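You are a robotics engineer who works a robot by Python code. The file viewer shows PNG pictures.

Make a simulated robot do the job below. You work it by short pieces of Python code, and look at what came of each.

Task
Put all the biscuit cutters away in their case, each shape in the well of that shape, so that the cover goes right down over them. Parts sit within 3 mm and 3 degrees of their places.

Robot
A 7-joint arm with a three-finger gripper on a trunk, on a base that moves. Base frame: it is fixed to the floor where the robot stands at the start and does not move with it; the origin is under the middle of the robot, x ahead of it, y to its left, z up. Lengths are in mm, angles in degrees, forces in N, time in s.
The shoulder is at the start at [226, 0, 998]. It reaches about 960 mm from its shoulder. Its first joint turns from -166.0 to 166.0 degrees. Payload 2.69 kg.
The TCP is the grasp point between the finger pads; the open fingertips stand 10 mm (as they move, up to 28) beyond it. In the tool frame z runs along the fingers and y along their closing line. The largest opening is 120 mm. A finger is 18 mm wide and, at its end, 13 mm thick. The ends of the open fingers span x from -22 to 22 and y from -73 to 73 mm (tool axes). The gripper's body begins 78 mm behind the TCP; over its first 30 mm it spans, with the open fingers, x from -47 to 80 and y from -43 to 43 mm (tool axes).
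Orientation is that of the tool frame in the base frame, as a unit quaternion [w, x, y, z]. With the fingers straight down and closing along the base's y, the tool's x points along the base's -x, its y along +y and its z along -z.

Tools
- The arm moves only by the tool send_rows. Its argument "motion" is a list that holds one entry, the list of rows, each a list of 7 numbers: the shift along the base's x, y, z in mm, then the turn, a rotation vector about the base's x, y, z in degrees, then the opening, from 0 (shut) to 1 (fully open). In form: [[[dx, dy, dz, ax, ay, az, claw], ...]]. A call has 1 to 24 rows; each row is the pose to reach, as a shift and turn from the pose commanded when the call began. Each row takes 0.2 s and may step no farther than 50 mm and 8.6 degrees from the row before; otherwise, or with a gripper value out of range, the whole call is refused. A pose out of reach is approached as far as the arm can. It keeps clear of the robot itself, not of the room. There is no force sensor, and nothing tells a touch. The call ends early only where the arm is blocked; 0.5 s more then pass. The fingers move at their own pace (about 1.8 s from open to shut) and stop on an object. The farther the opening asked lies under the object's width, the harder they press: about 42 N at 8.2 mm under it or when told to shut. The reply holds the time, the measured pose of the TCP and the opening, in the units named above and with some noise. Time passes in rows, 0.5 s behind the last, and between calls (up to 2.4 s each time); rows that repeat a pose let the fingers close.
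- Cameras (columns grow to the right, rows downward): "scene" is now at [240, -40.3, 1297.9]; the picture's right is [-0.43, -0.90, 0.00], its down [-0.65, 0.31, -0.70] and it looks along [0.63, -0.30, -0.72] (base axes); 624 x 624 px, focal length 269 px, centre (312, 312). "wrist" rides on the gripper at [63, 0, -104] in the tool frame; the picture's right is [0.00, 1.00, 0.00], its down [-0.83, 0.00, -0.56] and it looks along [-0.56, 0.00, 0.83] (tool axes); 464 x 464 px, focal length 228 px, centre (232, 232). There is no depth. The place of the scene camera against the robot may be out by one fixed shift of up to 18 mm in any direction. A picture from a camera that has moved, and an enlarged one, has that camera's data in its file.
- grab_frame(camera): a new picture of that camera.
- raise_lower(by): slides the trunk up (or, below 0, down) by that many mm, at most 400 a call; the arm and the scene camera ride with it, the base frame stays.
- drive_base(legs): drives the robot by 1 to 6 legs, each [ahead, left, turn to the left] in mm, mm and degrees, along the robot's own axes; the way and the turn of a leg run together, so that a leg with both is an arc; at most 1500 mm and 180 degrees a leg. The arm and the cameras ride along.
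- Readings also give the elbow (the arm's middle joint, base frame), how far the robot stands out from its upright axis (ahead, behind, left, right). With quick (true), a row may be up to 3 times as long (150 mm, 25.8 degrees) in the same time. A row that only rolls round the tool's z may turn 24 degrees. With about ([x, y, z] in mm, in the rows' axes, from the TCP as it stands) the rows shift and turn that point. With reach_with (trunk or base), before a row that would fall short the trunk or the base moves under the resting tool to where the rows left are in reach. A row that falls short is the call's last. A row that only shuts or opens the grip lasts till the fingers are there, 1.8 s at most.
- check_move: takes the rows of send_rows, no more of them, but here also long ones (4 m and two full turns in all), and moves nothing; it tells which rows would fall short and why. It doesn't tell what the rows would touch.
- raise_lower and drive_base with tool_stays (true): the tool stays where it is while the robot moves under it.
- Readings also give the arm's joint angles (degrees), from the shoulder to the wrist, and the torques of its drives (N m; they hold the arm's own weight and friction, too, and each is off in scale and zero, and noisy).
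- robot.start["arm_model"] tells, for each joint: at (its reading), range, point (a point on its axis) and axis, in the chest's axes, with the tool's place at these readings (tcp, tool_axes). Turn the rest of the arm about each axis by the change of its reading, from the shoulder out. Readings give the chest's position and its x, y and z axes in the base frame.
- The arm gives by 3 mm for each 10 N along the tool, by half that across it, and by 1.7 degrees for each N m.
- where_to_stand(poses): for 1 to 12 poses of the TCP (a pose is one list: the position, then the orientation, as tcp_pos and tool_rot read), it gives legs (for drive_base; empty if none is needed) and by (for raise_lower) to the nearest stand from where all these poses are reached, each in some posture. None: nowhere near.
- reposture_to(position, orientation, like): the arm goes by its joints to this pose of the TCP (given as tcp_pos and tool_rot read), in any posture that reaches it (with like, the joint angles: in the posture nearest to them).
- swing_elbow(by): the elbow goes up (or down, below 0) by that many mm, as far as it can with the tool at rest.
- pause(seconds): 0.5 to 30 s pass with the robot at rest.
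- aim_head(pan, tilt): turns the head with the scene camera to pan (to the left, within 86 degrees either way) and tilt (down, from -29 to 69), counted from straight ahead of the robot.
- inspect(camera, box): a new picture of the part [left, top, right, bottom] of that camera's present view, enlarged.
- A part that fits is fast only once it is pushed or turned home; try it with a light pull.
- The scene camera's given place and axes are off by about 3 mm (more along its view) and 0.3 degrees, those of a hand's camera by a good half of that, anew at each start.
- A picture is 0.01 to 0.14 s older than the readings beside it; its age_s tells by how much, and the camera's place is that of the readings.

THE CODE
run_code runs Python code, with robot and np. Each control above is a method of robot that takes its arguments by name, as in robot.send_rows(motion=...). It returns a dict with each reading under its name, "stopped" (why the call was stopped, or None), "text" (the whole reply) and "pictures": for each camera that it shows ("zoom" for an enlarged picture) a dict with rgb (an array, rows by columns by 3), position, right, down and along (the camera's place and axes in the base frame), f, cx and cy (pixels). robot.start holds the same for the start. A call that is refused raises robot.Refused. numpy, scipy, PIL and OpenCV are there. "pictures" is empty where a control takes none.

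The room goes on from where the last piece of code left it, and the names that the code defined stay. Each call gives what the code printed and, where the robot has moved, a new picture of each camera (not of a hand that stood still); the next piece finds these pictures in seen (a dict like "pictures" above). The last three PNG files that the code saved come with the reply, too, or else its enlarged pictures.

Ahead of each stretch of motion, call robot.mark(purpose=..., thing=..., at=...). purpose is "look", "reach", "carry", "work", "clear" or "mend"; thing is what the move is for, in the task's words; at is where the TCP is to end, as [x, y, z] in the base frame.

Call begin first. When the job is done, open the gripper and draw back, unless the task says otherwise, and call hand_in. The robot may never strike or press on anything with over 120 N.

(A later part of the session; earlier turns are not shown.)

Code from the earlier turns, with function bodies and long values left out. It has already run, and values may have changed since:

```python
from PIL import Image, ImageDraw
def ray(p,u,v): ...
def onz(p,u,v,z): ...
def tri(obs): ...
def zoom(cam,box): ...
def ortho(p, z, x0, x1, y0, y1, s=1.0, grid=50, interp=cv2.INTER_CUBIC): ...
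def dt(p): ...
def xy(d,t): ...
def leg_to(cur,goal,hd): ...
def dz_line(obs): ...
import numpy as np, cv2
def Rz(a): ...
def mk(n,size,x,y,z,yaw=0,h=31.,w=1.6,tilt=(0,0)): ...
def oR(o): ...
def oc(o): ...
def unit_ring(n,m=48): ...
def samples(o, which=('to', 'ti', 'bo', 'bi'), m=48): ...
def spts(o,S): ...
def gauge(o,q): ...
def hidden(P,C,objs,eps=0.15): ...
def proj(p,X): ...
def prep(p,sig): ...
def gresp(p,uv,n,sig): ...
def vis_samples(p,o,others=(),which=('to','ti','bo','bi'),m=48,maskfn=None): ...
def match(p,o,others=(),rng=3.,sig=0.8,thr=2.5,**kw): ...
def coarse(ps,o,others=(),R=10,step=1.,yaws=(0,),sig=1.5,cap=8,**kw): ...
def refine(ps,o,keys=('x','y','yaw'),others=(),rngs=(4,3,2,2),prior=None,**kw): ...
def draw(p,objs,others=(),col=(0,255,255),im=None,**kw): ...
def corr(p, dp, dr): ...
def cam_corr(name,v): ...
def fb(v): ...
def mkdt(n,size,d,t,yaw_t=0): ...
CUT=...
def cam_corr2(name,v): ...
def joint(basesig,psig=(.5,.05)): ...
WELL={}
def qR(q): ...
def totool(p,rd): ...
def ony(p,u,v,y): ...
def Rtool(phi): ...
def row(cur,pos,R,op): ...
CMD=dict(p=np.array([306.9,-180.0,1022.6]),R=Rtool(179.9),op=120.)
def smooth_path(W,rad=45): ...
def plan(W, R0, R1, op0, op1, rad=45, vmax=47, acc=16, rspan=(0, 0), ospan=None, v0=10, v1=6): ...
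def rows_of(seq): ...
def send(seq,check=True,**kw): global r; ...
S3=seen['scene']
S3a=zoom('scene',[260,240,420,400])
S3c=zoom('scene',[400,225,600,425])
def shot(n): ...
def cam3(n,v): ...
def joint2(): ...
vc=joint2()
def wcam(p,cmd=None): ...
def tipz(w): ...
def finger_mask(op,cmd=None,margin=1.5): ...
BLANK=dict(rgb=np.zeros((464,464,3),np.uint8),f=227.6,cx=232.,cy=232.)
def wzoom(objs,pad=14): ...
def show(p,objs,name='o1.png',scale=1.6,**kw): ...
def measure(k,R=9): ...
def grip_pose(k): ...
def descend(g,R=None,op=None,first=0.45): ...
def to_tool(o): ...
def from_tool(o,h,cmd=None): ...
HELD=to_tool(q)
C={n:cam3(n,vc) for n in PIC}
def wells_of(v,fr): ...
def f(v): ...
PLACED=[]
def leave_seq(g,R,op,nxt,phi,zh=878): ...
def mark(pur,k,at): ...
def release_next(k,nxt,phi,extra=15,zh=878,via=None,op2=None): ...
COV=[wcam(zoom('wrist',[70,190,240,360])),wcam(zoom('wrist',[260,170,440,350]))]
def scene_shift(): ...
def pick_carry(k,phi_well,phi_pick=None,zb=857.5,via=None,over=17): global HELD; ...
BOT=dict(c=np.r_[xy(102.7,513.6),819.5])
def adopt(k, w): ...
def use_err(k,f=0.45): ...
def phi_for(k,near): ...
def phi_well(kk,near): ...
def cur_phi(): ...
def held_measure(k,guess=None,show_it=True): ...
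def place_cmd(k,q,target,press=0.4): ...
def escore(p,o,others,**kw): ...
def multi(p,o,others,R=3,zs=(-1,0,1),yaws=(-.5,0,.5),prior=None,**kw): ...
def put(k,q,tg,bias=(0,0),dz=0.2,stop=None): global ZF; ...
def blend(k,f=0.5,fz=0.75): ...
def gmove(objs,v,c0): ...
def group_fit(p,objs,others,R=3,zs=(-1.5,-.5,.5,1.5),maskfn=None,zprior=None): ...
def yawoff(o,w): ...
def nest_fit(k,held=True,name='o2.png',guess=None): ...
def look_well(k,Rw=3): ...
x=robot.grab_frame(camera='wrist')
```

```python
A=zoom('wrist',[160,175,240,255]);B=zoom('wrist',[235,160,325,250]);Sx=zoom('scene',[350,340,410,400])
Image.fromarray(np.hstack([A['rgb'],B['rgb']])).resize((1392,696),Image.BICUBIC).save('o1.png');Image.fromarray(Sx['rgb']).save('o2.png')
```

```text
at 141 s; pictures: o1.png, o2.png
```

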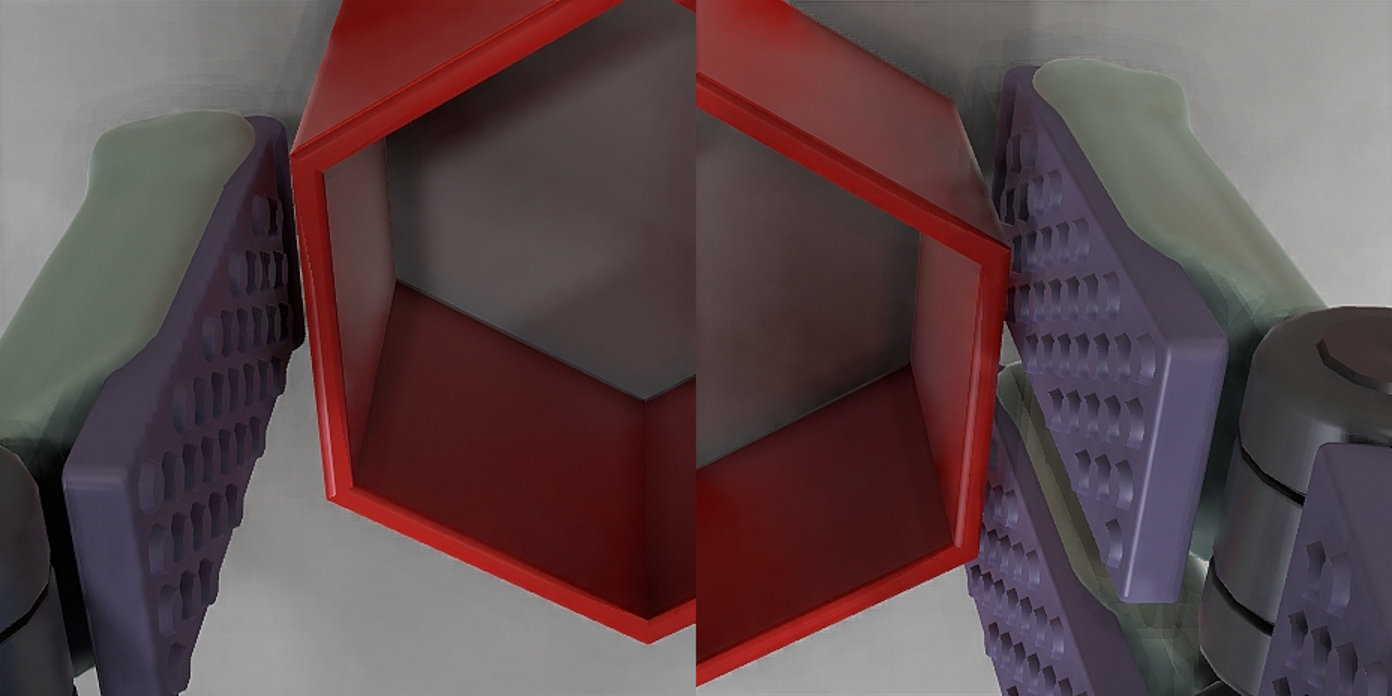

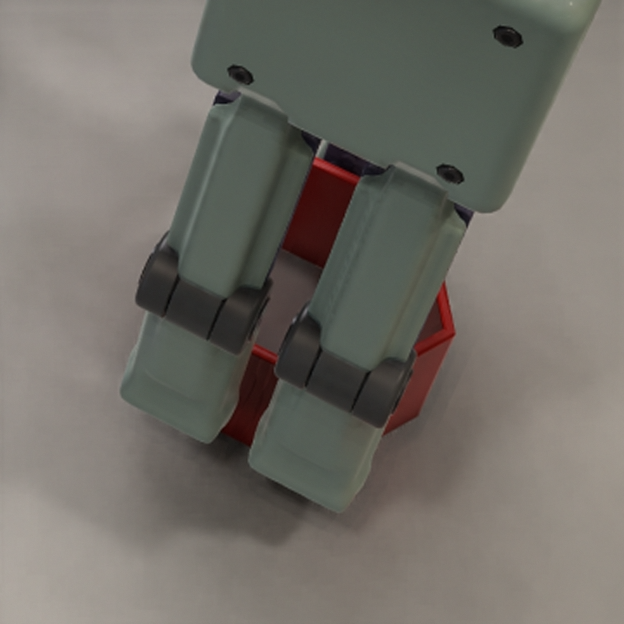

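```python
mark('mend','h0',CMD['p']);send([(CMD['p'].copy(),CMD['R'],37)],check=False)
q=held_measure('h0')
```

```text
t 141.4 rows 1 tcp [156.6  -6.1] 841.9 err [ 0.2 -0.6  0.8] [-0.11 -0.02  0.3 ] grip 50.8 stopped None 
  q [-44.5, 105.3, 81.2, 135.7, 73.2, 85.1, 29.9] tq [-0.48, 10.72, -10.61, -2.79, -0.07, 0.23, 0.05] trunk [-574.0, 40.0]
held h0 in tool [-0.36, 1.26, 45.18] z 796.0 yaw -5.72 tilt 0.18 -0.29 (207, 0.35, 0.98)
at 141 s; pictures: scene, wrist, o1.png
```

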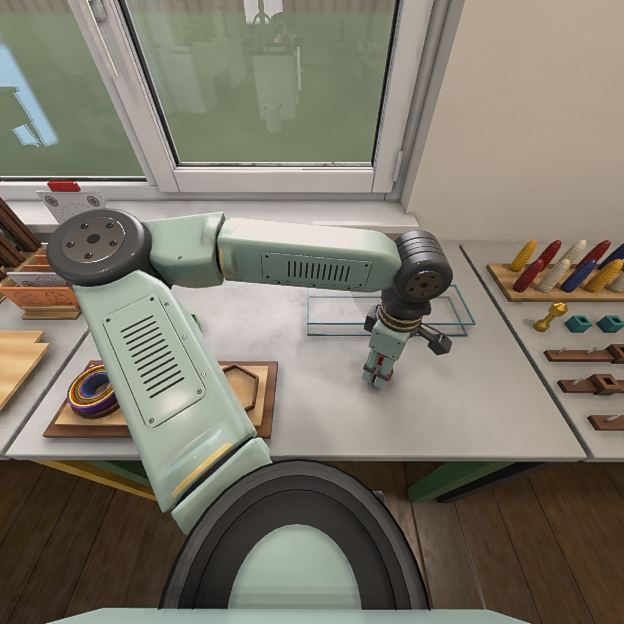

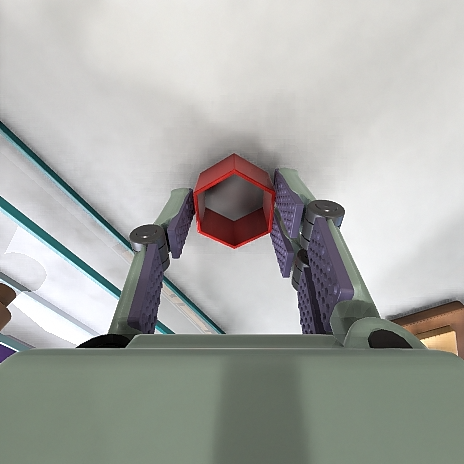

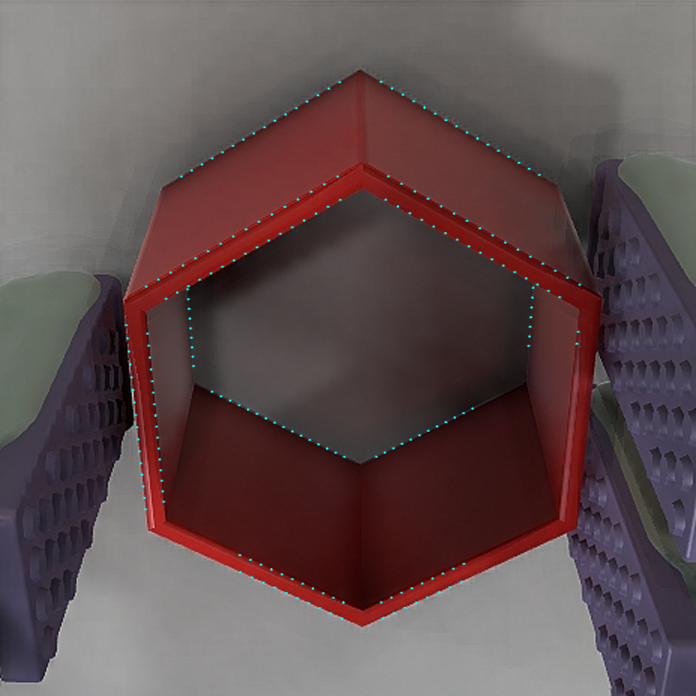

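```python
def carry(k,phi_well,zb=857.5,via=None,over=17):
    g=CMD['p'].copy();R=CMD['R'];op=CMD['op']
    w=WELL[k[0]];R2=Rtool(phi_well);goal=np.array([w['x'],w['y'],zb])-R2@HELD['c'];top=goal[2]+over
    via=[np.r_[xy(*v),top] for v in (via or [])]
    s2=plan([g,np.r_[g[:2],top-6]]+via+[np.r_[goal[:2],top],goal],R,R2,op,op,rad=[(34,60)]+[80]*len(via)+[(30,over-6)],rspan=(45,25),acc=13,v1=4)
    mark('carry',k,goal-[0,0,zb-820]);send(s2)
HELD=to_tool(q)
carry('h0',phi_well('h',240),zb=843,via=[(138,150)]);q,tg=look_well('h0',Rw=4)
```

```text
t 144.0 rows 11 tcp [102.3 282.4] 889.2 err [3.  1.2 1. ] [-0.25  0.06  0.11] grip 50.8 stopped None 
  q [-103.0, 97.6, 66.2, 140.7, 66.5, 98.5, 79.1] tq [-0.85, 9.94, -9.37, -3.12, 0.05, 0.32, 0.05] trunk [-574.0, 40.0]
held h0 in tool [-0.48, 1.23, 45.31] z 842.9 yaw -4.27 tilt 0.11 -0.34 (211, 0.29, 0.95)
well [101.03 279.75] 819.16 yaw -4.78 (110, 0.16, 0.99) | usual at set-down None
held off target [-1.3   1.01] yaw 0.51
at 144 s; pictures: scene, wrist, o1.png
```

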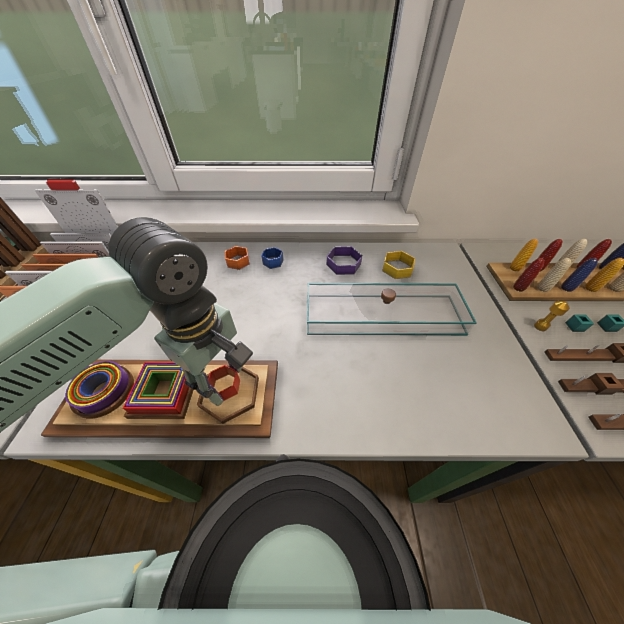

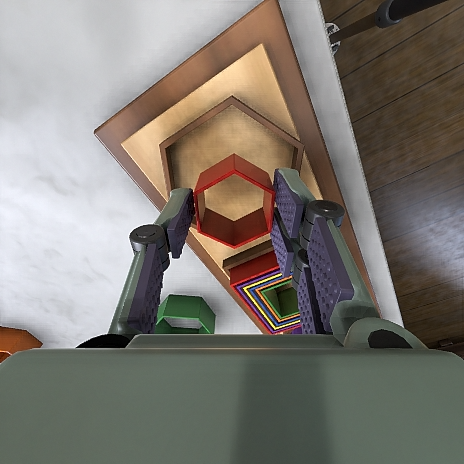

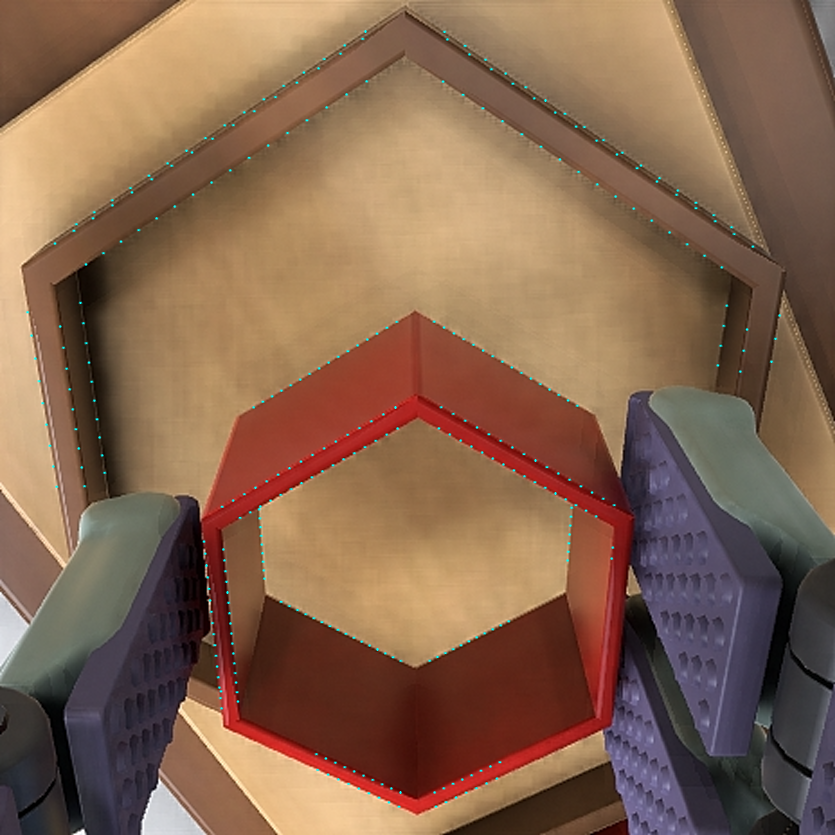

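```python
pa=wcam(zoom('wrist',[80,0,340,260]));Image.fromarray(pa['rgb']).resize((928,928),Image.BICUBIC).save('o1.png')
for n,(u,v) in dict(fr=(503,122),nr=(558,353)).items(): print(n,dt(onz(C['S3b'],u,v,820.6)).round(1))
for n,(u,v) in dict(fl=(141,294),nl=(75,555)).items(): print(n,dt(onz(C['S2c'],u,v,820.6)).round(1))
print('wells in that frame: c 106.9,517.4  s 106.1,402.7  h 105.9,284.6')
```

```text
fr [162.9 221.8]
nr [ 47.7 222.4]
fl [163.7 576.6]
nl [ 49.5 576.5]
wells in that frame: c 106.9,517.4  s 106.1,402.7  h 105.9,284.6
at 144 s; pictures: o1.png
```

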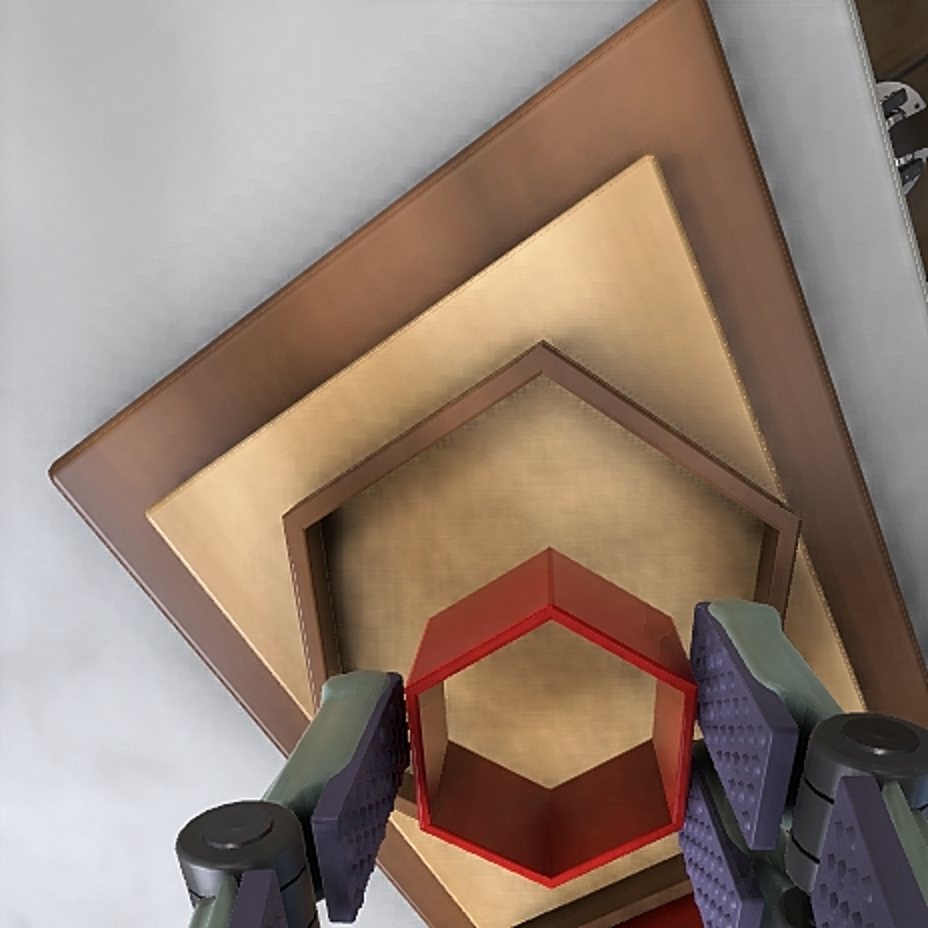

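```python
ZF=WELL['h']['z']+.3
g,R,h=place_cmd('h0',q,tg,-0.0);a=np.radians(WELL['h']['yaw']-60);u=np.array([np.cos(a),np.sin(a),0])
p1=g+13*u+[0,0,6];p2=g+22*u+[0,0,5]
s=plan([CMD['p'],p1,p2],CMD['R'],R,CMD['op'],CMD['op'],rad=4,vmax=10,acc=3,v0=5,v1=2.5)
mark('look','h0',p2);send(s)
HELD=h;q,tg=look_well('h0',Rw=4)
print('along the probe',(oc(q)-oc(WELL['h']))@u)
```

```text
t 145.3 rows 5 tcp [121.6 268.4] 869.8 err [1.1 0.3 0. ] [-0.25  0.06  0.17] grip 50.8 stopped None 
  q [-98.6, 97.9, 71.2, 140.3, 70.4, 95.5, 76.7] tq [-0.13, 11.14, -9.95, -3.45, 0.06, 0.21, -0.03] trunk [-574.0, 40.0]
held h0 in tool [-0.52, 1.24, 45.34] z 824.4 yaw -4.77 tilt 0.16 -0.33 (210, 0.33, 0.96)
well [101.52 280.36] 819.93 yaw -4.81 (151, 0.17, 0.98) | usual at set-down None
held off target [ 18.48 -11.73] yaw 0.04
along the probe 21.874432913615426
at 145 s; pictures: scene, wrist, o1.png
```

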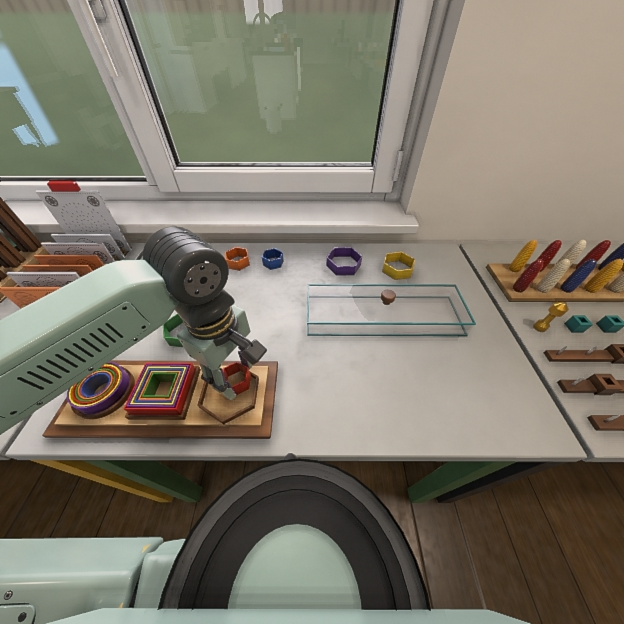

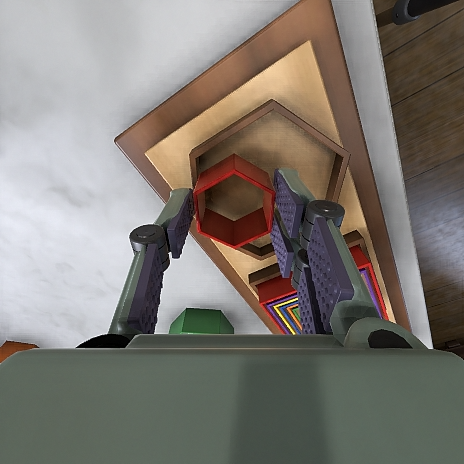

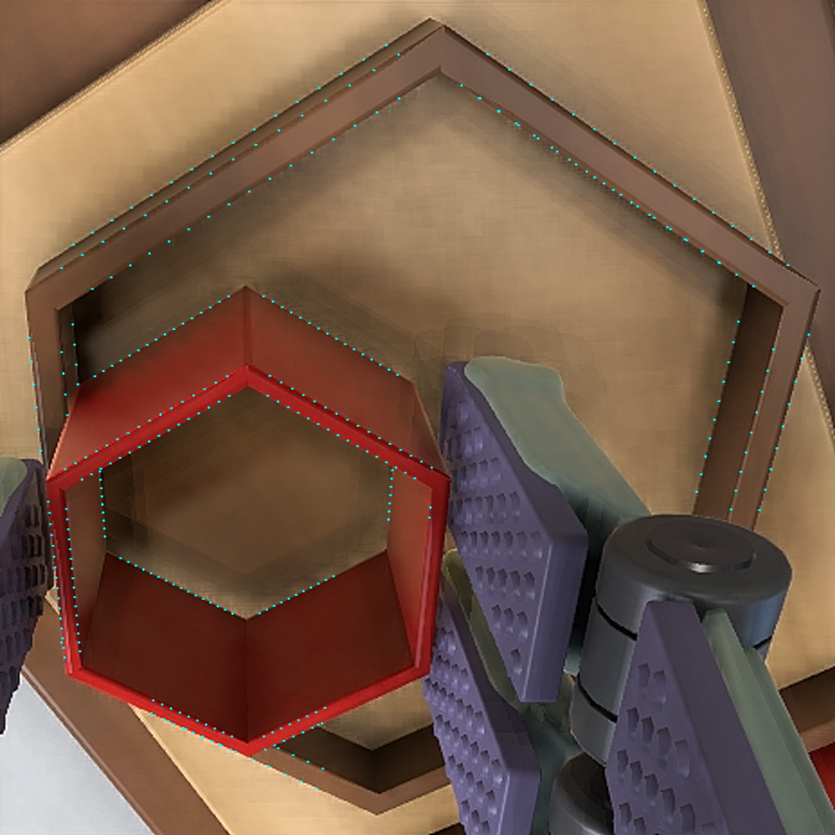

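```python
ZF=WELL['h']['z'];tg2=dict(tg);p=0.6*oc(WELL['h'])[:2]+0.4*xy(100.5,280.0);tg2.update(x=p[0],y=p[1])
g,R,h=place_cmd('h0',q,tg2,-0.1)
s=plan([CMD['p'],g+[0,0,4],g],CMD['R'],R,CMD['op'],CMD['op'],rad=[(8,2.5)],vmax=10,acc=3,v0=5,v1=2)
mark('carry','h0',g);send(s)
q2,w=nest_fit('h0',guess=from_tool(q,h));print(dt(oc(w)))
```

```text
t 146.6 rows 4 tcp [103.4 279.7] 866.4 err [ 1.6 -0.3  1. ] [-0.22 -0.05  0.21] grip 50.8 stopped None 
  q [-102.9, 96.4, 70.8, 142.4, 70.7, 96.2, 79.0] tq [-0.3, 11.1, -9.63, -2.96, 0.06, 0.24, -0.04] trunk [-574.0, 40.0]
well seen at [-0.76  0.7 ] z 819.84 yaw -4.89 (136, 0.17, 0.98)
  h0 off well [ 0.3  -0.97] yaw -0.06 dz 0.4 tilt 0.1 -0.29 (309, 0.29, 0.99)
[100.76335327 281.06347076]
at 147 s; pictures: scene, wrist, o2.png
```

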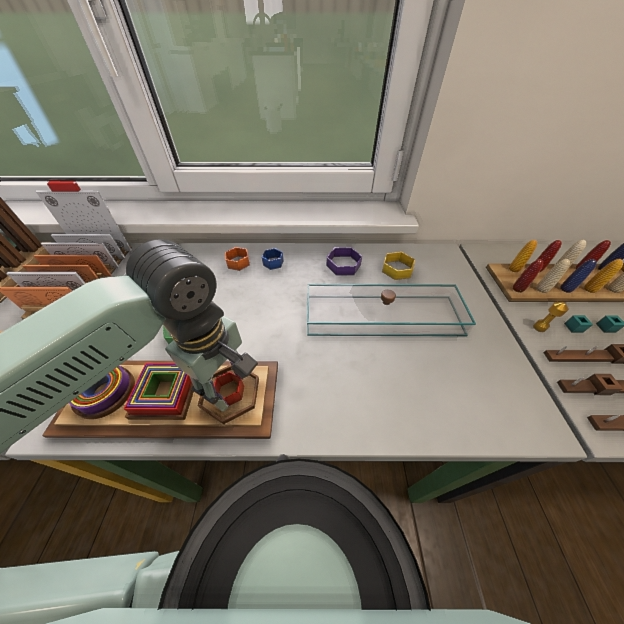

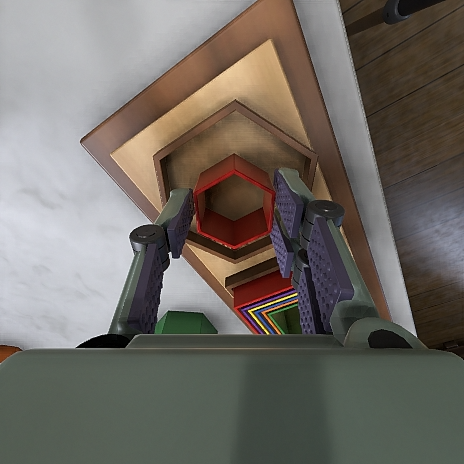

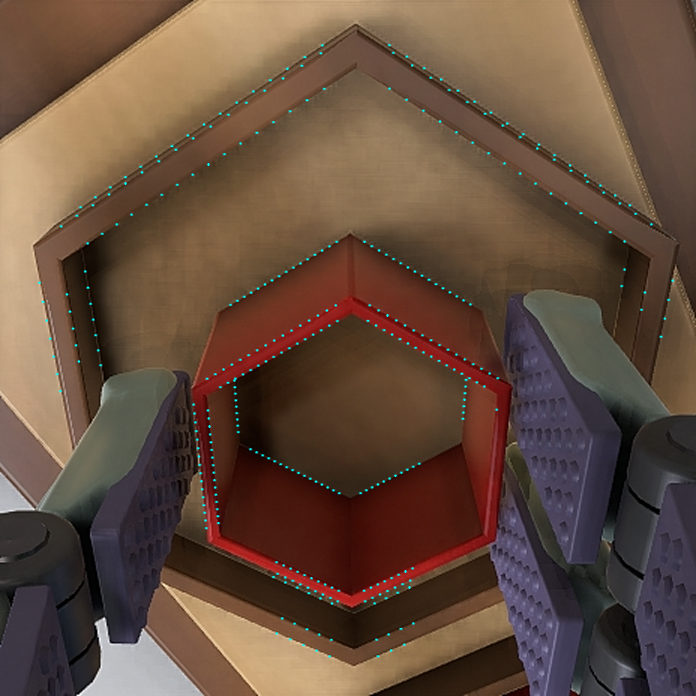

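```python
PLACED.append('h0');adopt('h0',w)
Sb=zoom('scene',[380,185,440,245]);Image.fromarray(Sb['rgb']).save('o1.png')
Image.fromarray(S3['rgb'][185:245,470:530]).resize((600,600),Image.BICUBIC).save('o2.png')
```

```text
at 147 s; pictures: o1.png, o2.png
```

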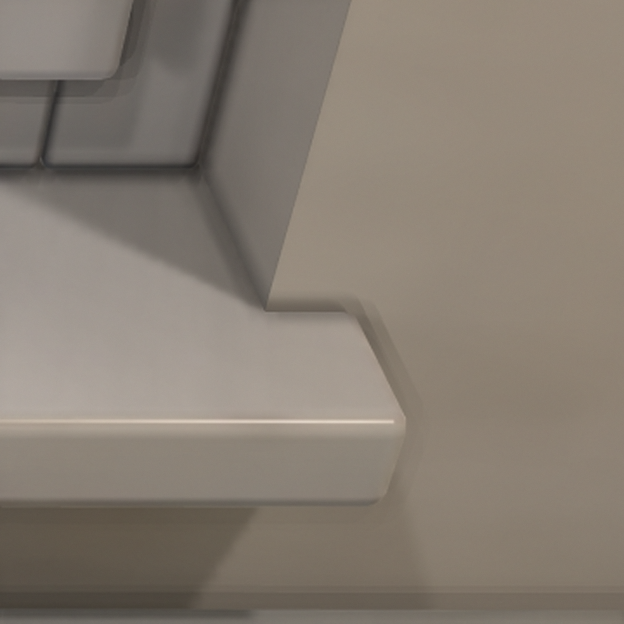

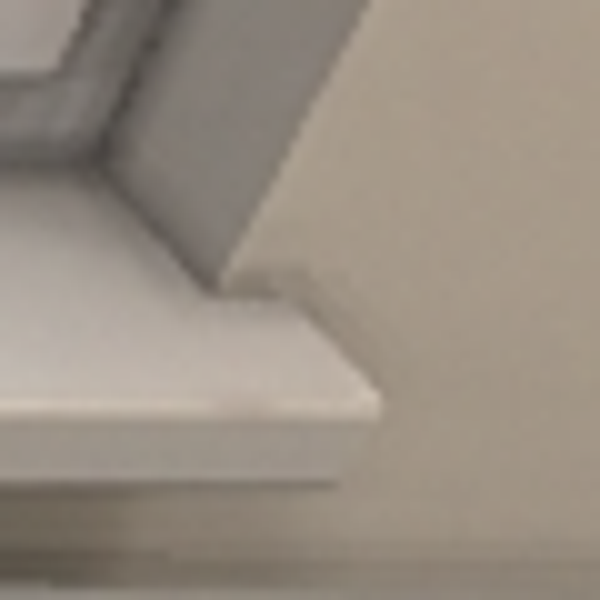

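```python
def scam(p,off=(0,0)): return corr(p,Rz(-34.3)@vc[0:3]+np.r_[off,0],vc[3:6])
Sh=scam(zoom('scene',[215,225,425,435]));Sh2=scam(S3c);Sh3=scam(S3a)
D=[]
for k,old in (('h1',Sh3),('h2',Sh3),('h4',Sh2),('h5',Sh2)):
    o=dict(CUT[k],z=798);a=refine([Sh],coarse([Sh],o,R=8),('x','y','yaw'));b=refine([old],coarse([old],o,R=8),('x','y','yaw'))
    print(k,'now',dt(oc(a)).round(1),round(a['yaw'],1),'from A',dt(oc(b)).round(1),'map',dt(oc(CUT[k])).round(1),a['q']);D.append(oc(b)-oc(a))
off=np.median(D,0)[:2];SbC=scam(Sb,off);S3C=scam(S3)
for n,a,b in [('front top',(406,420),(508.4,225.6)),('front bottom',(383,503),(503.8,233.2)),('wall',(267,310),(491.6,214.3))]:
    X,e=tri([(SbC,)+a,(S3C,)+b]);print(n,dt(X).round(1),X[2].round(1),e)
```

```text
h1 now [517.3 245.1] -14.4 from A [517.1 245. ] map [515.1 243.7] (130, 0.4, 0.92)
h2 now [517.8 347.5] 9.4 from A [517.5 347.5] map [515.4 346.2] (131, 0.41, 0.93)
h4 now [ 487.1 -112.2] -23.0 from A [ 486.6 -112.2] map [ 484.5 -113.6] (135, 0.25, 0.9)
h5 now [507.1  39.3] -33.3 from A [506.5  39.2] map [503.4  37.6] (136, 0.33, 0.9)
front top [ 595.6 -181.4] 875.5 [array([-0.1,  0.9]), array([ 0. , -0.1])]
front bottom [ 598.1 -183.7] 848.1 [array([ 0.1, -1.1]), array([-0. ,  0.1])]
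wall [ 649.7 -153.7] 880.4 [array([ 0.3, -2.9]), array([-0.1,  0.3])]
at 147 s; pictures: 270_zoom.png
```

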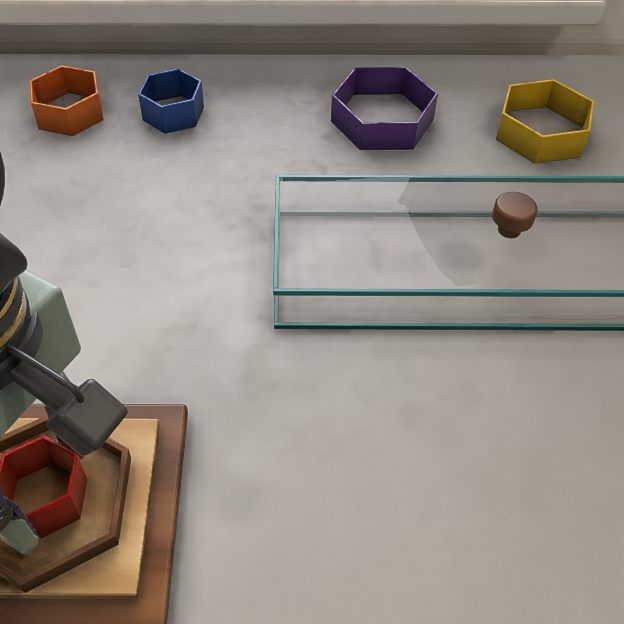

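```python
def phi_for(k,near):
    o=CUT[k];n=o['n'];a=o['yaw']+34.3+90+(30 if n==6 else 0);return near+((a-near+180/n)%(360/n)-180/n)
def phi_well(kk,near):
    o=WELL[kk];n=o['n'];a=o['yaw']+34.3+90+(30 if n==6 else 0);return near+((a-near+180/n)%(360/n)-180/n)
q=release_next('h0','h1',phi_for('h1',260),extra=21,op2=73)
```

```text
t 147.3 rows 1 tcp [103.5 279.7] 866.4 err [ 1.6 -0.4  1. ] [-0.22 -0.05  0.21] grip 66.7 stopped None 
  q [-102.9, 96.4, 70.8, 142.4, 70.7, 96.2, 79.0] tq [-0.36, 10.42, -9.52, -2.58, -0.03, 0.28, -0.06] trunk [-574.0, 40.0]
t 150.2 rows 12 tcp [515.6 244.2] 879.8 err [0.7 0.2 1.8] [0.12 0.3  0.16] grip 72.6 stopped None 
  q [-36.4, 101.6, 91.0, 53.3, 80.0, 96.5, 82.7] tq [-0.78, 23.82, -10.49, -1.42, 0.1, 0.3, 0.01] trunk [-574.0, 40.0]
h1 at [515.  243.7] z 796.3 yaw -15.0 moved by [-0.1  0. ] -0.3 fit (288, 0.43, 0.79)
at 150 s; pictures: scene, wrist, o1.png
```

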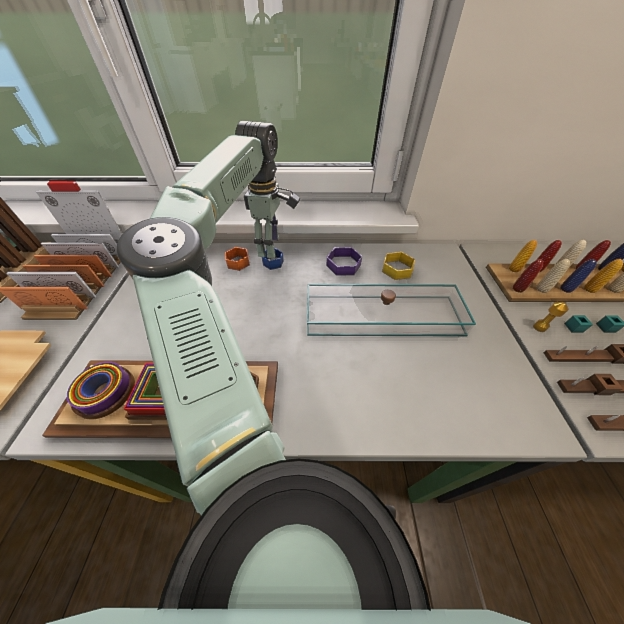

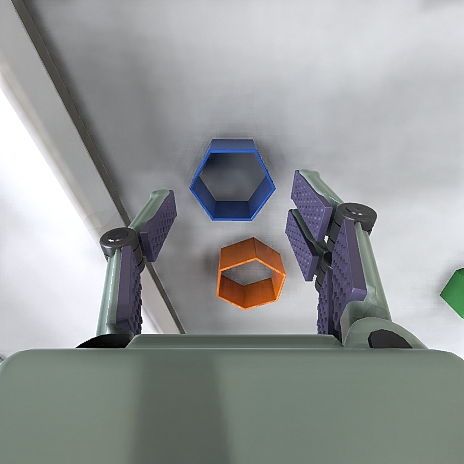

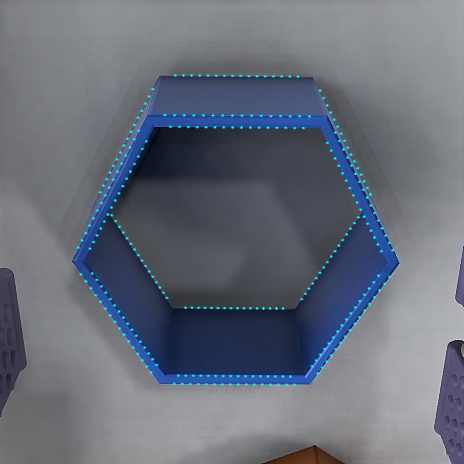

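```python
pc=wcam(BLANK);ds=[dt(onz(pc,u,v,z))[0] for u,v,z in[(0,88,876),(80,207,876),(10,0,848),(125,222,848)]];dk=dt(onz(pc,99,241,CMD['p'][2]+27))[0]
print(np.round(ds,1),round(dk,1));assert min(ds)-dk>8
use_err('h1');pick_carry('h1',phi_well('h',270),phi_for('h1',cur_phi()),zb=860,over=15);q,tg=look_well('h1')
```

```text
[594.6 592.  591.2 590.9] 568.8
t 152.3 rows 6 tcp [516.6 244.8] 840.6 err [ 1.7 -0.1 -0.2] [ 0.17  0.19 -0.01] grip 54.4 stopped None 
  q [-37.4, 98.9, 92.3, 55.8, 81.4, 93.3, 82.1] tq [-0.3, 23.7, -10.43, -1.56, -0.01, 0.29, 0.03] trunk [-574.0, 40.0]
t 155.3 rows 13 tcp [103.6 281. ] 901.9 err [ 1.7 -1.8 -1.6] [0.1  0.05 0.17] grip 54.4 stopped None 
  q [-104.1, 102.0, 65.8, 139.7, 63.8, 95.9, 50.9] tq [-0.9, 10.28, -9.44, -3.73, 0.03, 0.26, -0.04] trunk [-574.0, 40.0]
held h1 in tool [0.62, -0.05, 44.11] z 859.4 yaw -4.97 tilt -0.14 -0.12 (227, 0.43, 0.83)
well [100.36 281.09] 821.43 yaw -4.72 (336, 0.24, 0.94) | usual at set-down (array([100.76, 281.06]), np.float64(819.84))
inner h0 off well [ 0.27 -0.97] yaw off -0.27 (expected [ 0.3  -0.97] ) (272, 0.2, 0.97)
held off target [0.8  0.09] yaw -0.16
at 155 s; pictures: scene, wrist, o1.png
```

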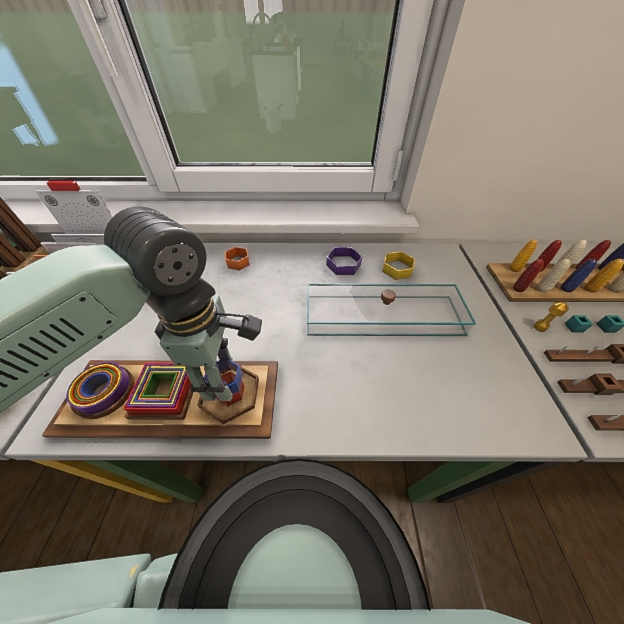

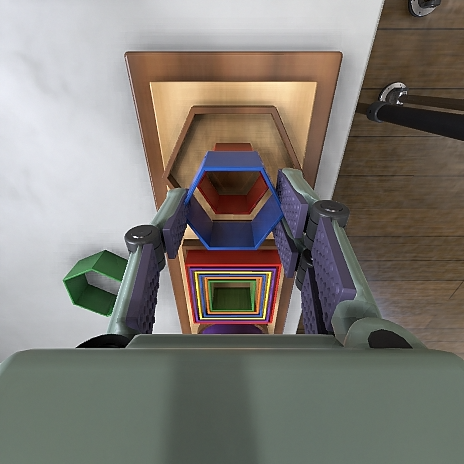

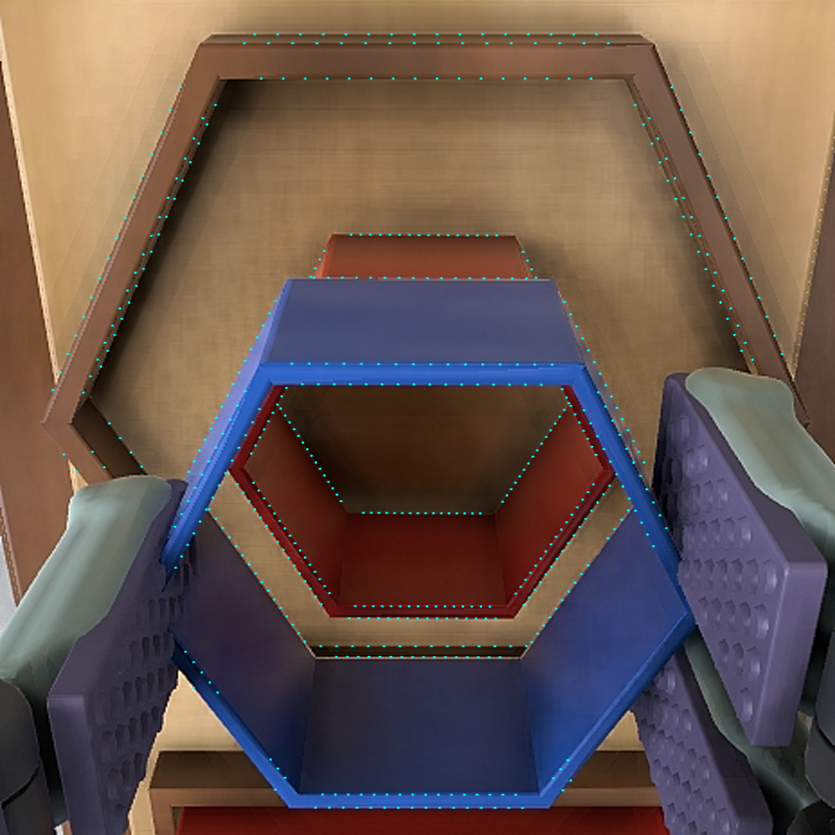

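```python
BOT['h']=np.r_[xy(100.4,280.7),819.9]
q2,w=put('h1',q,tg,**blend('h1',0.5))
```

```text
t 157.0 rows 7 tcp [100.6 280. ] 866.0 err [-0.6 -1.1  1.4] [0.   0.   0.01] grip 54.4 stopped None 
  q [-104.4, 99.6, 71.7, 142.6, 69.7, 93.2, 50.1] tq [-0.39, 10.36, -9.58, -3.17, 0.0, 0.26, 0.04] trunk [-574.0, 40.0]
well seen at [0.92 0.28] z 819.77 yaw -4.72 (361, 0.31, 0.95)
  h0 off well [ 0.3  -0.96] yaw -0.46 dz 0.0 tilt 0 0 (325, 0.31, 0.97)
  h1 off well [-0.84 -0.54] yaw -0.06 dz 0.48 tilt 0.14 -0.24 (260, 0.31, 0.97)
slip [-0.27  0.04  0.24] well now [101.28 281.36] 819.77
at 157 s; pictures: scene, wrist, o2.png
```

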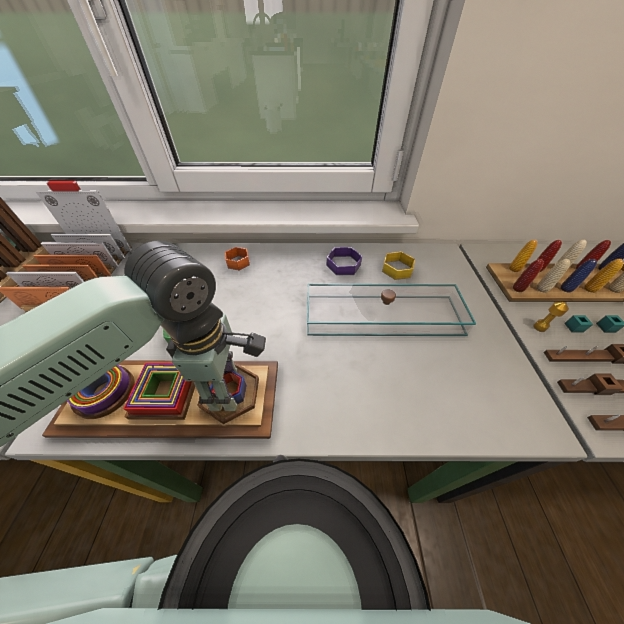

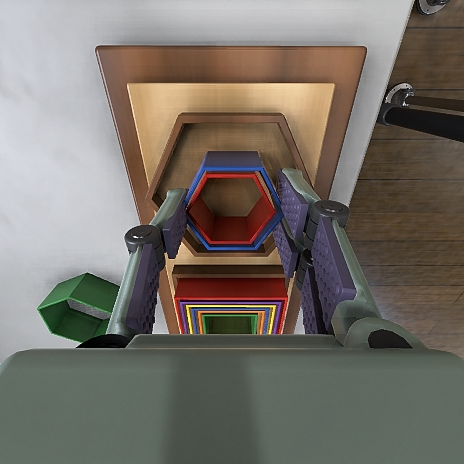

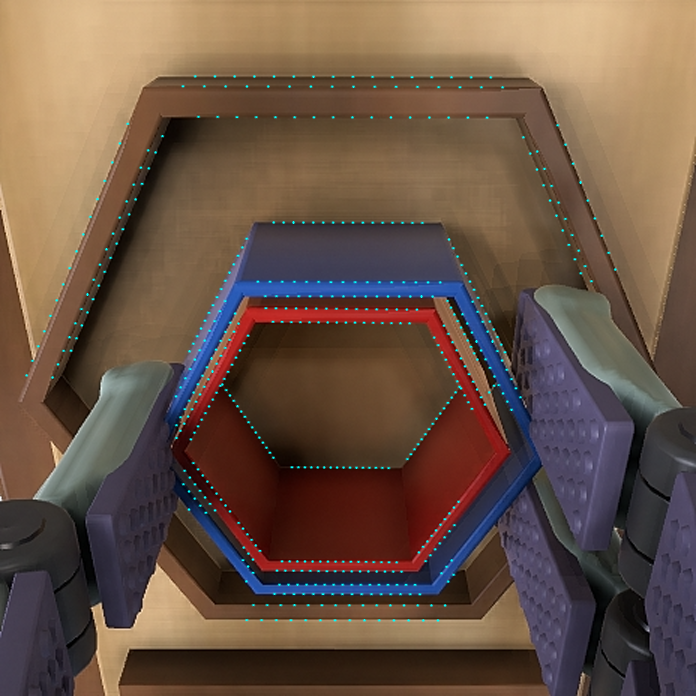

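```python
adopt('h1',w);BOT['h']=np.r_[xy(101.0,281.2),819.8]
q=release_next('h1','h2',phi_for('h2',275),extra=17,op2=80)
```

```text
t 157.8 rows 1 tcp [100.6 279.9] 866.0 err [-0.6 -1.2  1.4] [0.   0.   0.01] grip 71.7 stopped None 
  q [-104.4, 99.6, 71.7, 142.6, 69.7, 93.2, 50.1] tq [-0.45, 10.01, -9.57, -3.35, -0.05, 0.37, 0.03] trunk [-574.0, 40.0]
t 160.6 rows 12 tcp [515.2 348.2] 878.3 err [1.  1.7 0.3] [-0.2   0.28  0.22] grip 79.7 stopped None 
  q [-38.8, 101.4, 92.6, 41.3, 80.1, 96.9, 73.3] tq [-1.12, 25.05, -8.88, -1.47, 0.04, 0.26, 0.05] trunk [-574.0, 40.0]
h2 at [514.8 346.1] z 797.3 yaw 9.1 moved by [-0.6 -0.1] -0.3 fit (287, 0.37, 0.79)
at 161 s; pictures: scene, wrist, o1.png
```

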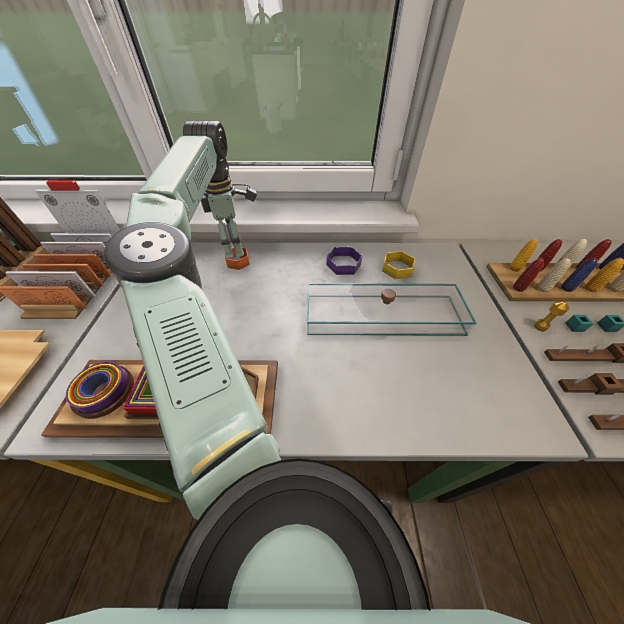

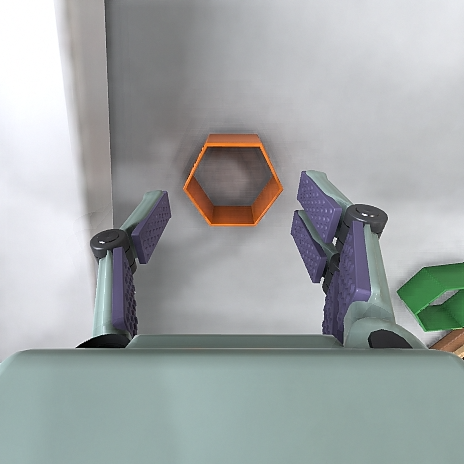

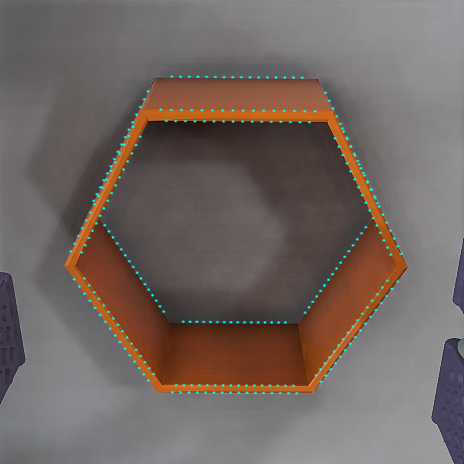

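```python
use_err('h2');pick_carry('h2',phi_well('h',270),phi_for('h2',cur_phi()),zb=860,over=15);q,tg=look_well('h2')
```

```text
t 162.8 rows 6 tcp [514.9 347. ] 840.5 err [ 0.1 -0.1 -0.1] [-0.25 -0.04 -0.06] grip 63.0 stopped None 
  q [-40.7, 98.7, 93.5, 45.3, 81.2, 93.5, 72.0] tq [-0.51, 24.84, -9.45, -1.17, -0.02, 0.29, 0.01] trunk [-574.0, 40.0]
t 165.8 rows 13 tcp [102.  282.4] 902.9 err [ 0.6  0.4 -0.4] [0.   0.   0.42] grip 63.0 stopped None 
  q [-104.6, 102.5, 65.5, 139.5, 63.2, 95.6, 51.1] tq [-0.06, 10.04, -9.37, -4.43, -0.06, 0.36, 0.06] trunk [-574.0, 40.0]
held h2 in tool [0.41, -0.04, 43.74] z 859.6 yaw -4.54 tilt 0.34 -0.14 (239, 0.32, 0.92)
well [101.63 280.67] 820.47 yaw -4.95 (537, 0.32, 0.91) | usual at set-down (array([101. , 281.2]), np.float64(819.8))
inner h1 off well [-0.99 -0.75] yaw off -0.45 (expected [-0.84 -0.53] ) (229, 0.25, 0.83)
held off target [0.49 0.93] yaw 0.57
at 166 s; pictures: scene, wrist, o1.png
```

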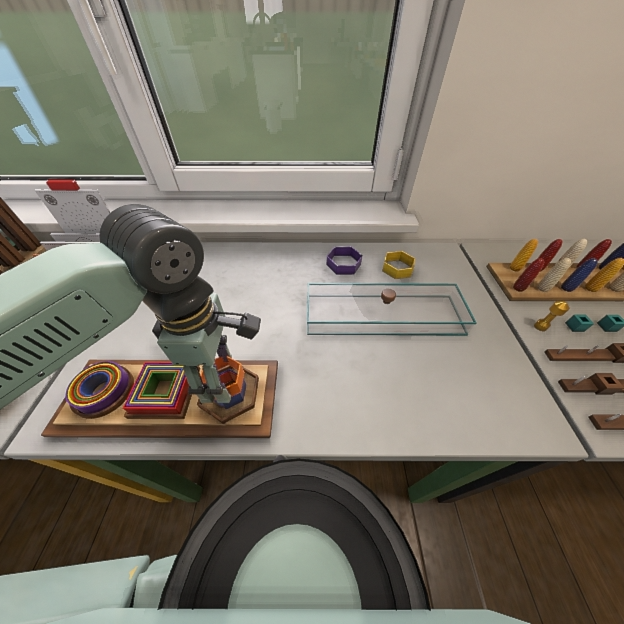

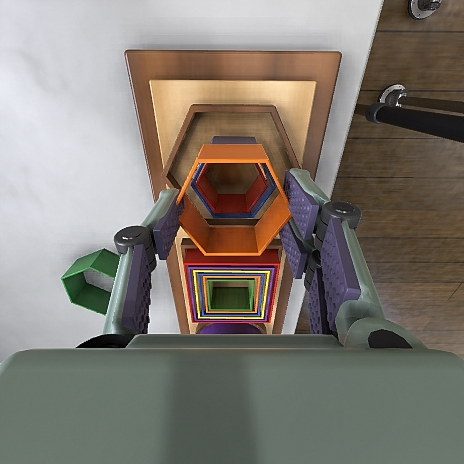

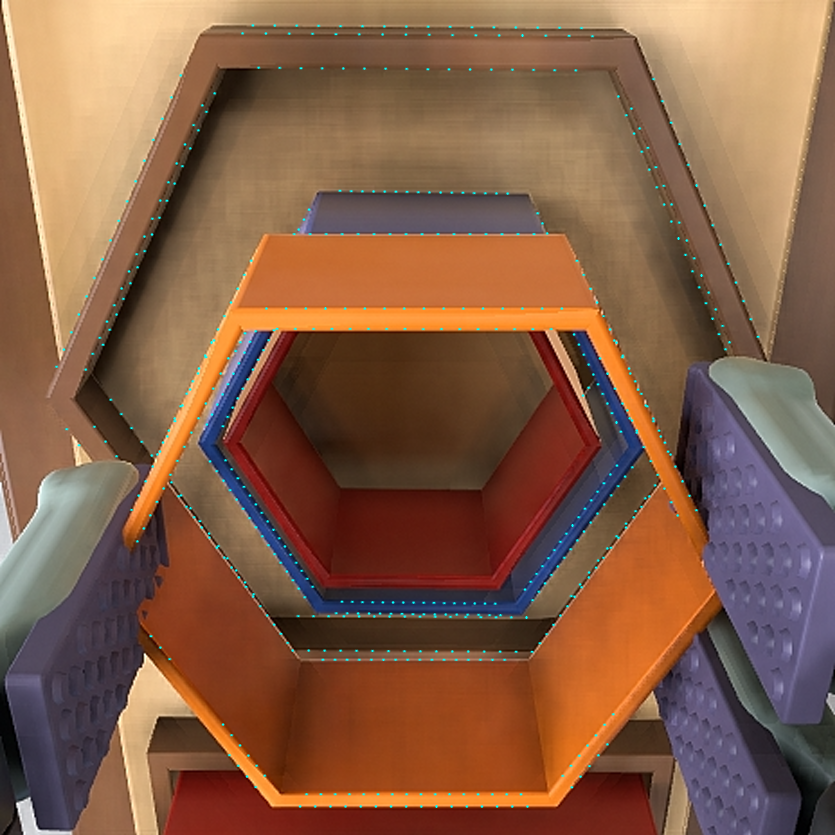

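```python
q2,w=put('h2',q,tg,**blend('h2',0.6))
```

```text
t 167.7 rows 7 tcp [102.4 281.4] 864.0 err [ 1.4 -0.6  0.1] [0.   0.   0.22] grip 63.0 stopped None 
  q [-104.4, 100.0, 71.5, 142.3, 69.2, 93.0, 50.7] tq [-0.52, 11.1, -9.36, -3.23, -0.01, 0.3, 0.02] trunk [-574.0, 40.0]
well seen at [-1.22  0.73] z 819.22 yaw -4.76 (567, 0.31, 0.96)
  h0 off well [ 0.31 -0.99] yaw -0.47 dz 0.0 tilt 0 0 (366, 0.32, 0.96)
  h1 off well [-0.98 -0.73] yaw -0.33 dz 0.0 tilt 0 0 (290, 0.25, 0.98)
  h2 off well [ 0.48 -0.65] yaw -0.26 dz 1.0 tilt 0.34 -0.1 (281, 0.31, 0.96)
slip [-0.03  0.02 -0.05] well now [100.41 281.41] 819.22
at 168 s; pictures: scene, wrist, o2.png
```

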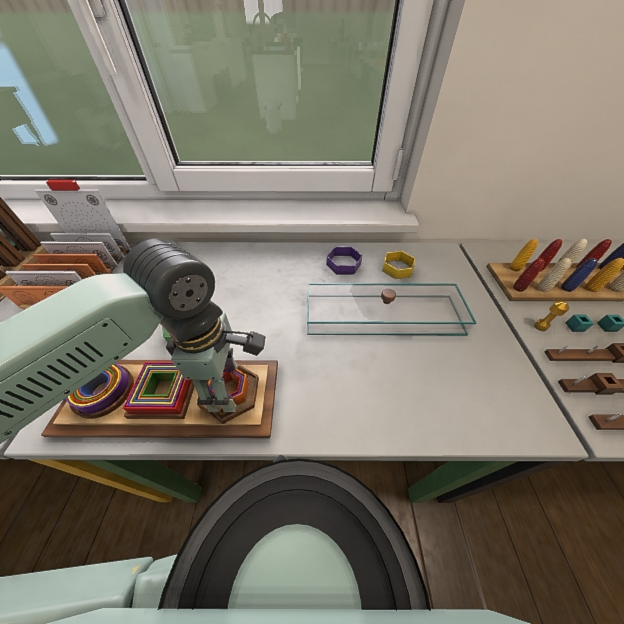

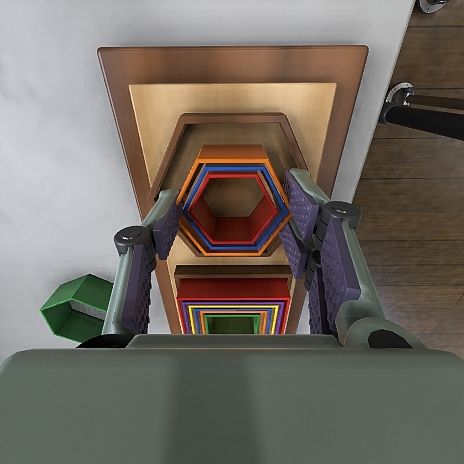

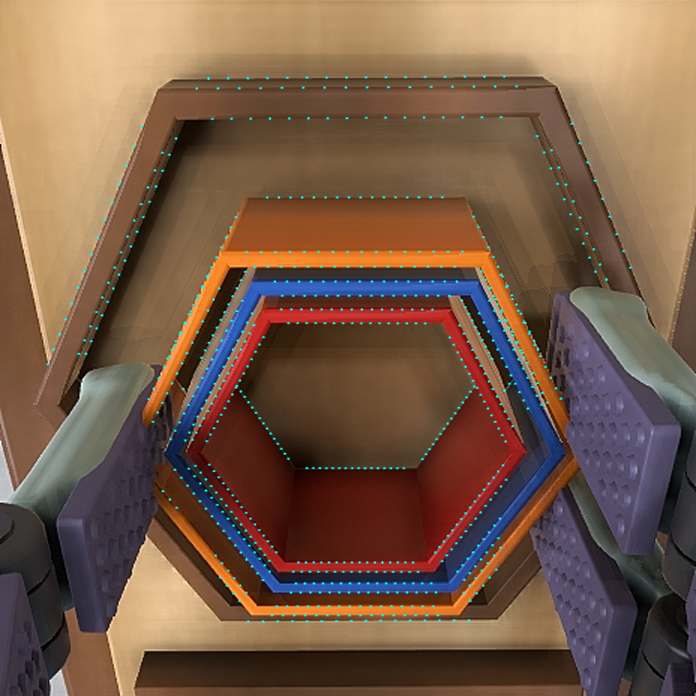

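```python
adopt('h2',w);BOT['h']=np.r_[xy(100.8,281.35),819.5]
q=release_next('h2','h3',phi_for('h3',280),extra=18,op2=90)
```

```text
t 168.4 rows 1 tcp [102.4 281.4] 863.9 err [ 1.4 -0.6 -0. ] [0.   0.   0.22] grip 81.2 stopped None 
  q [-104.4, 100.1, 71.5, 142.3, 69.3, 93.0, 50.7] tq [-0.38, 10.93, -9.79, -3.34, -0.06, 0.27, 0.05] trunk [-574.0, 40.0]
t 170.4 rows 8 tcp [255.  420.3] 880.0 err [-0. -1.  2.] [-0.15  0.18  0.03] grip 89.9 stopped None 
  q [-89.1, 103.0, 82.8, 103.7, 75.4, 93.9, 50.5] tq [-0.82, 16.17, -13.25, -1.85, 0.03, 0.19, -0.09] trunk [-574.0, 40.0]
h3 at [254.2 422.1] z 795.9 yaw 19.5 moved by [-0.3  0.9] 0.1 fit (284, 0.4, 0.91)
at 170 s; pictures: scene, wrist, o1.png
```

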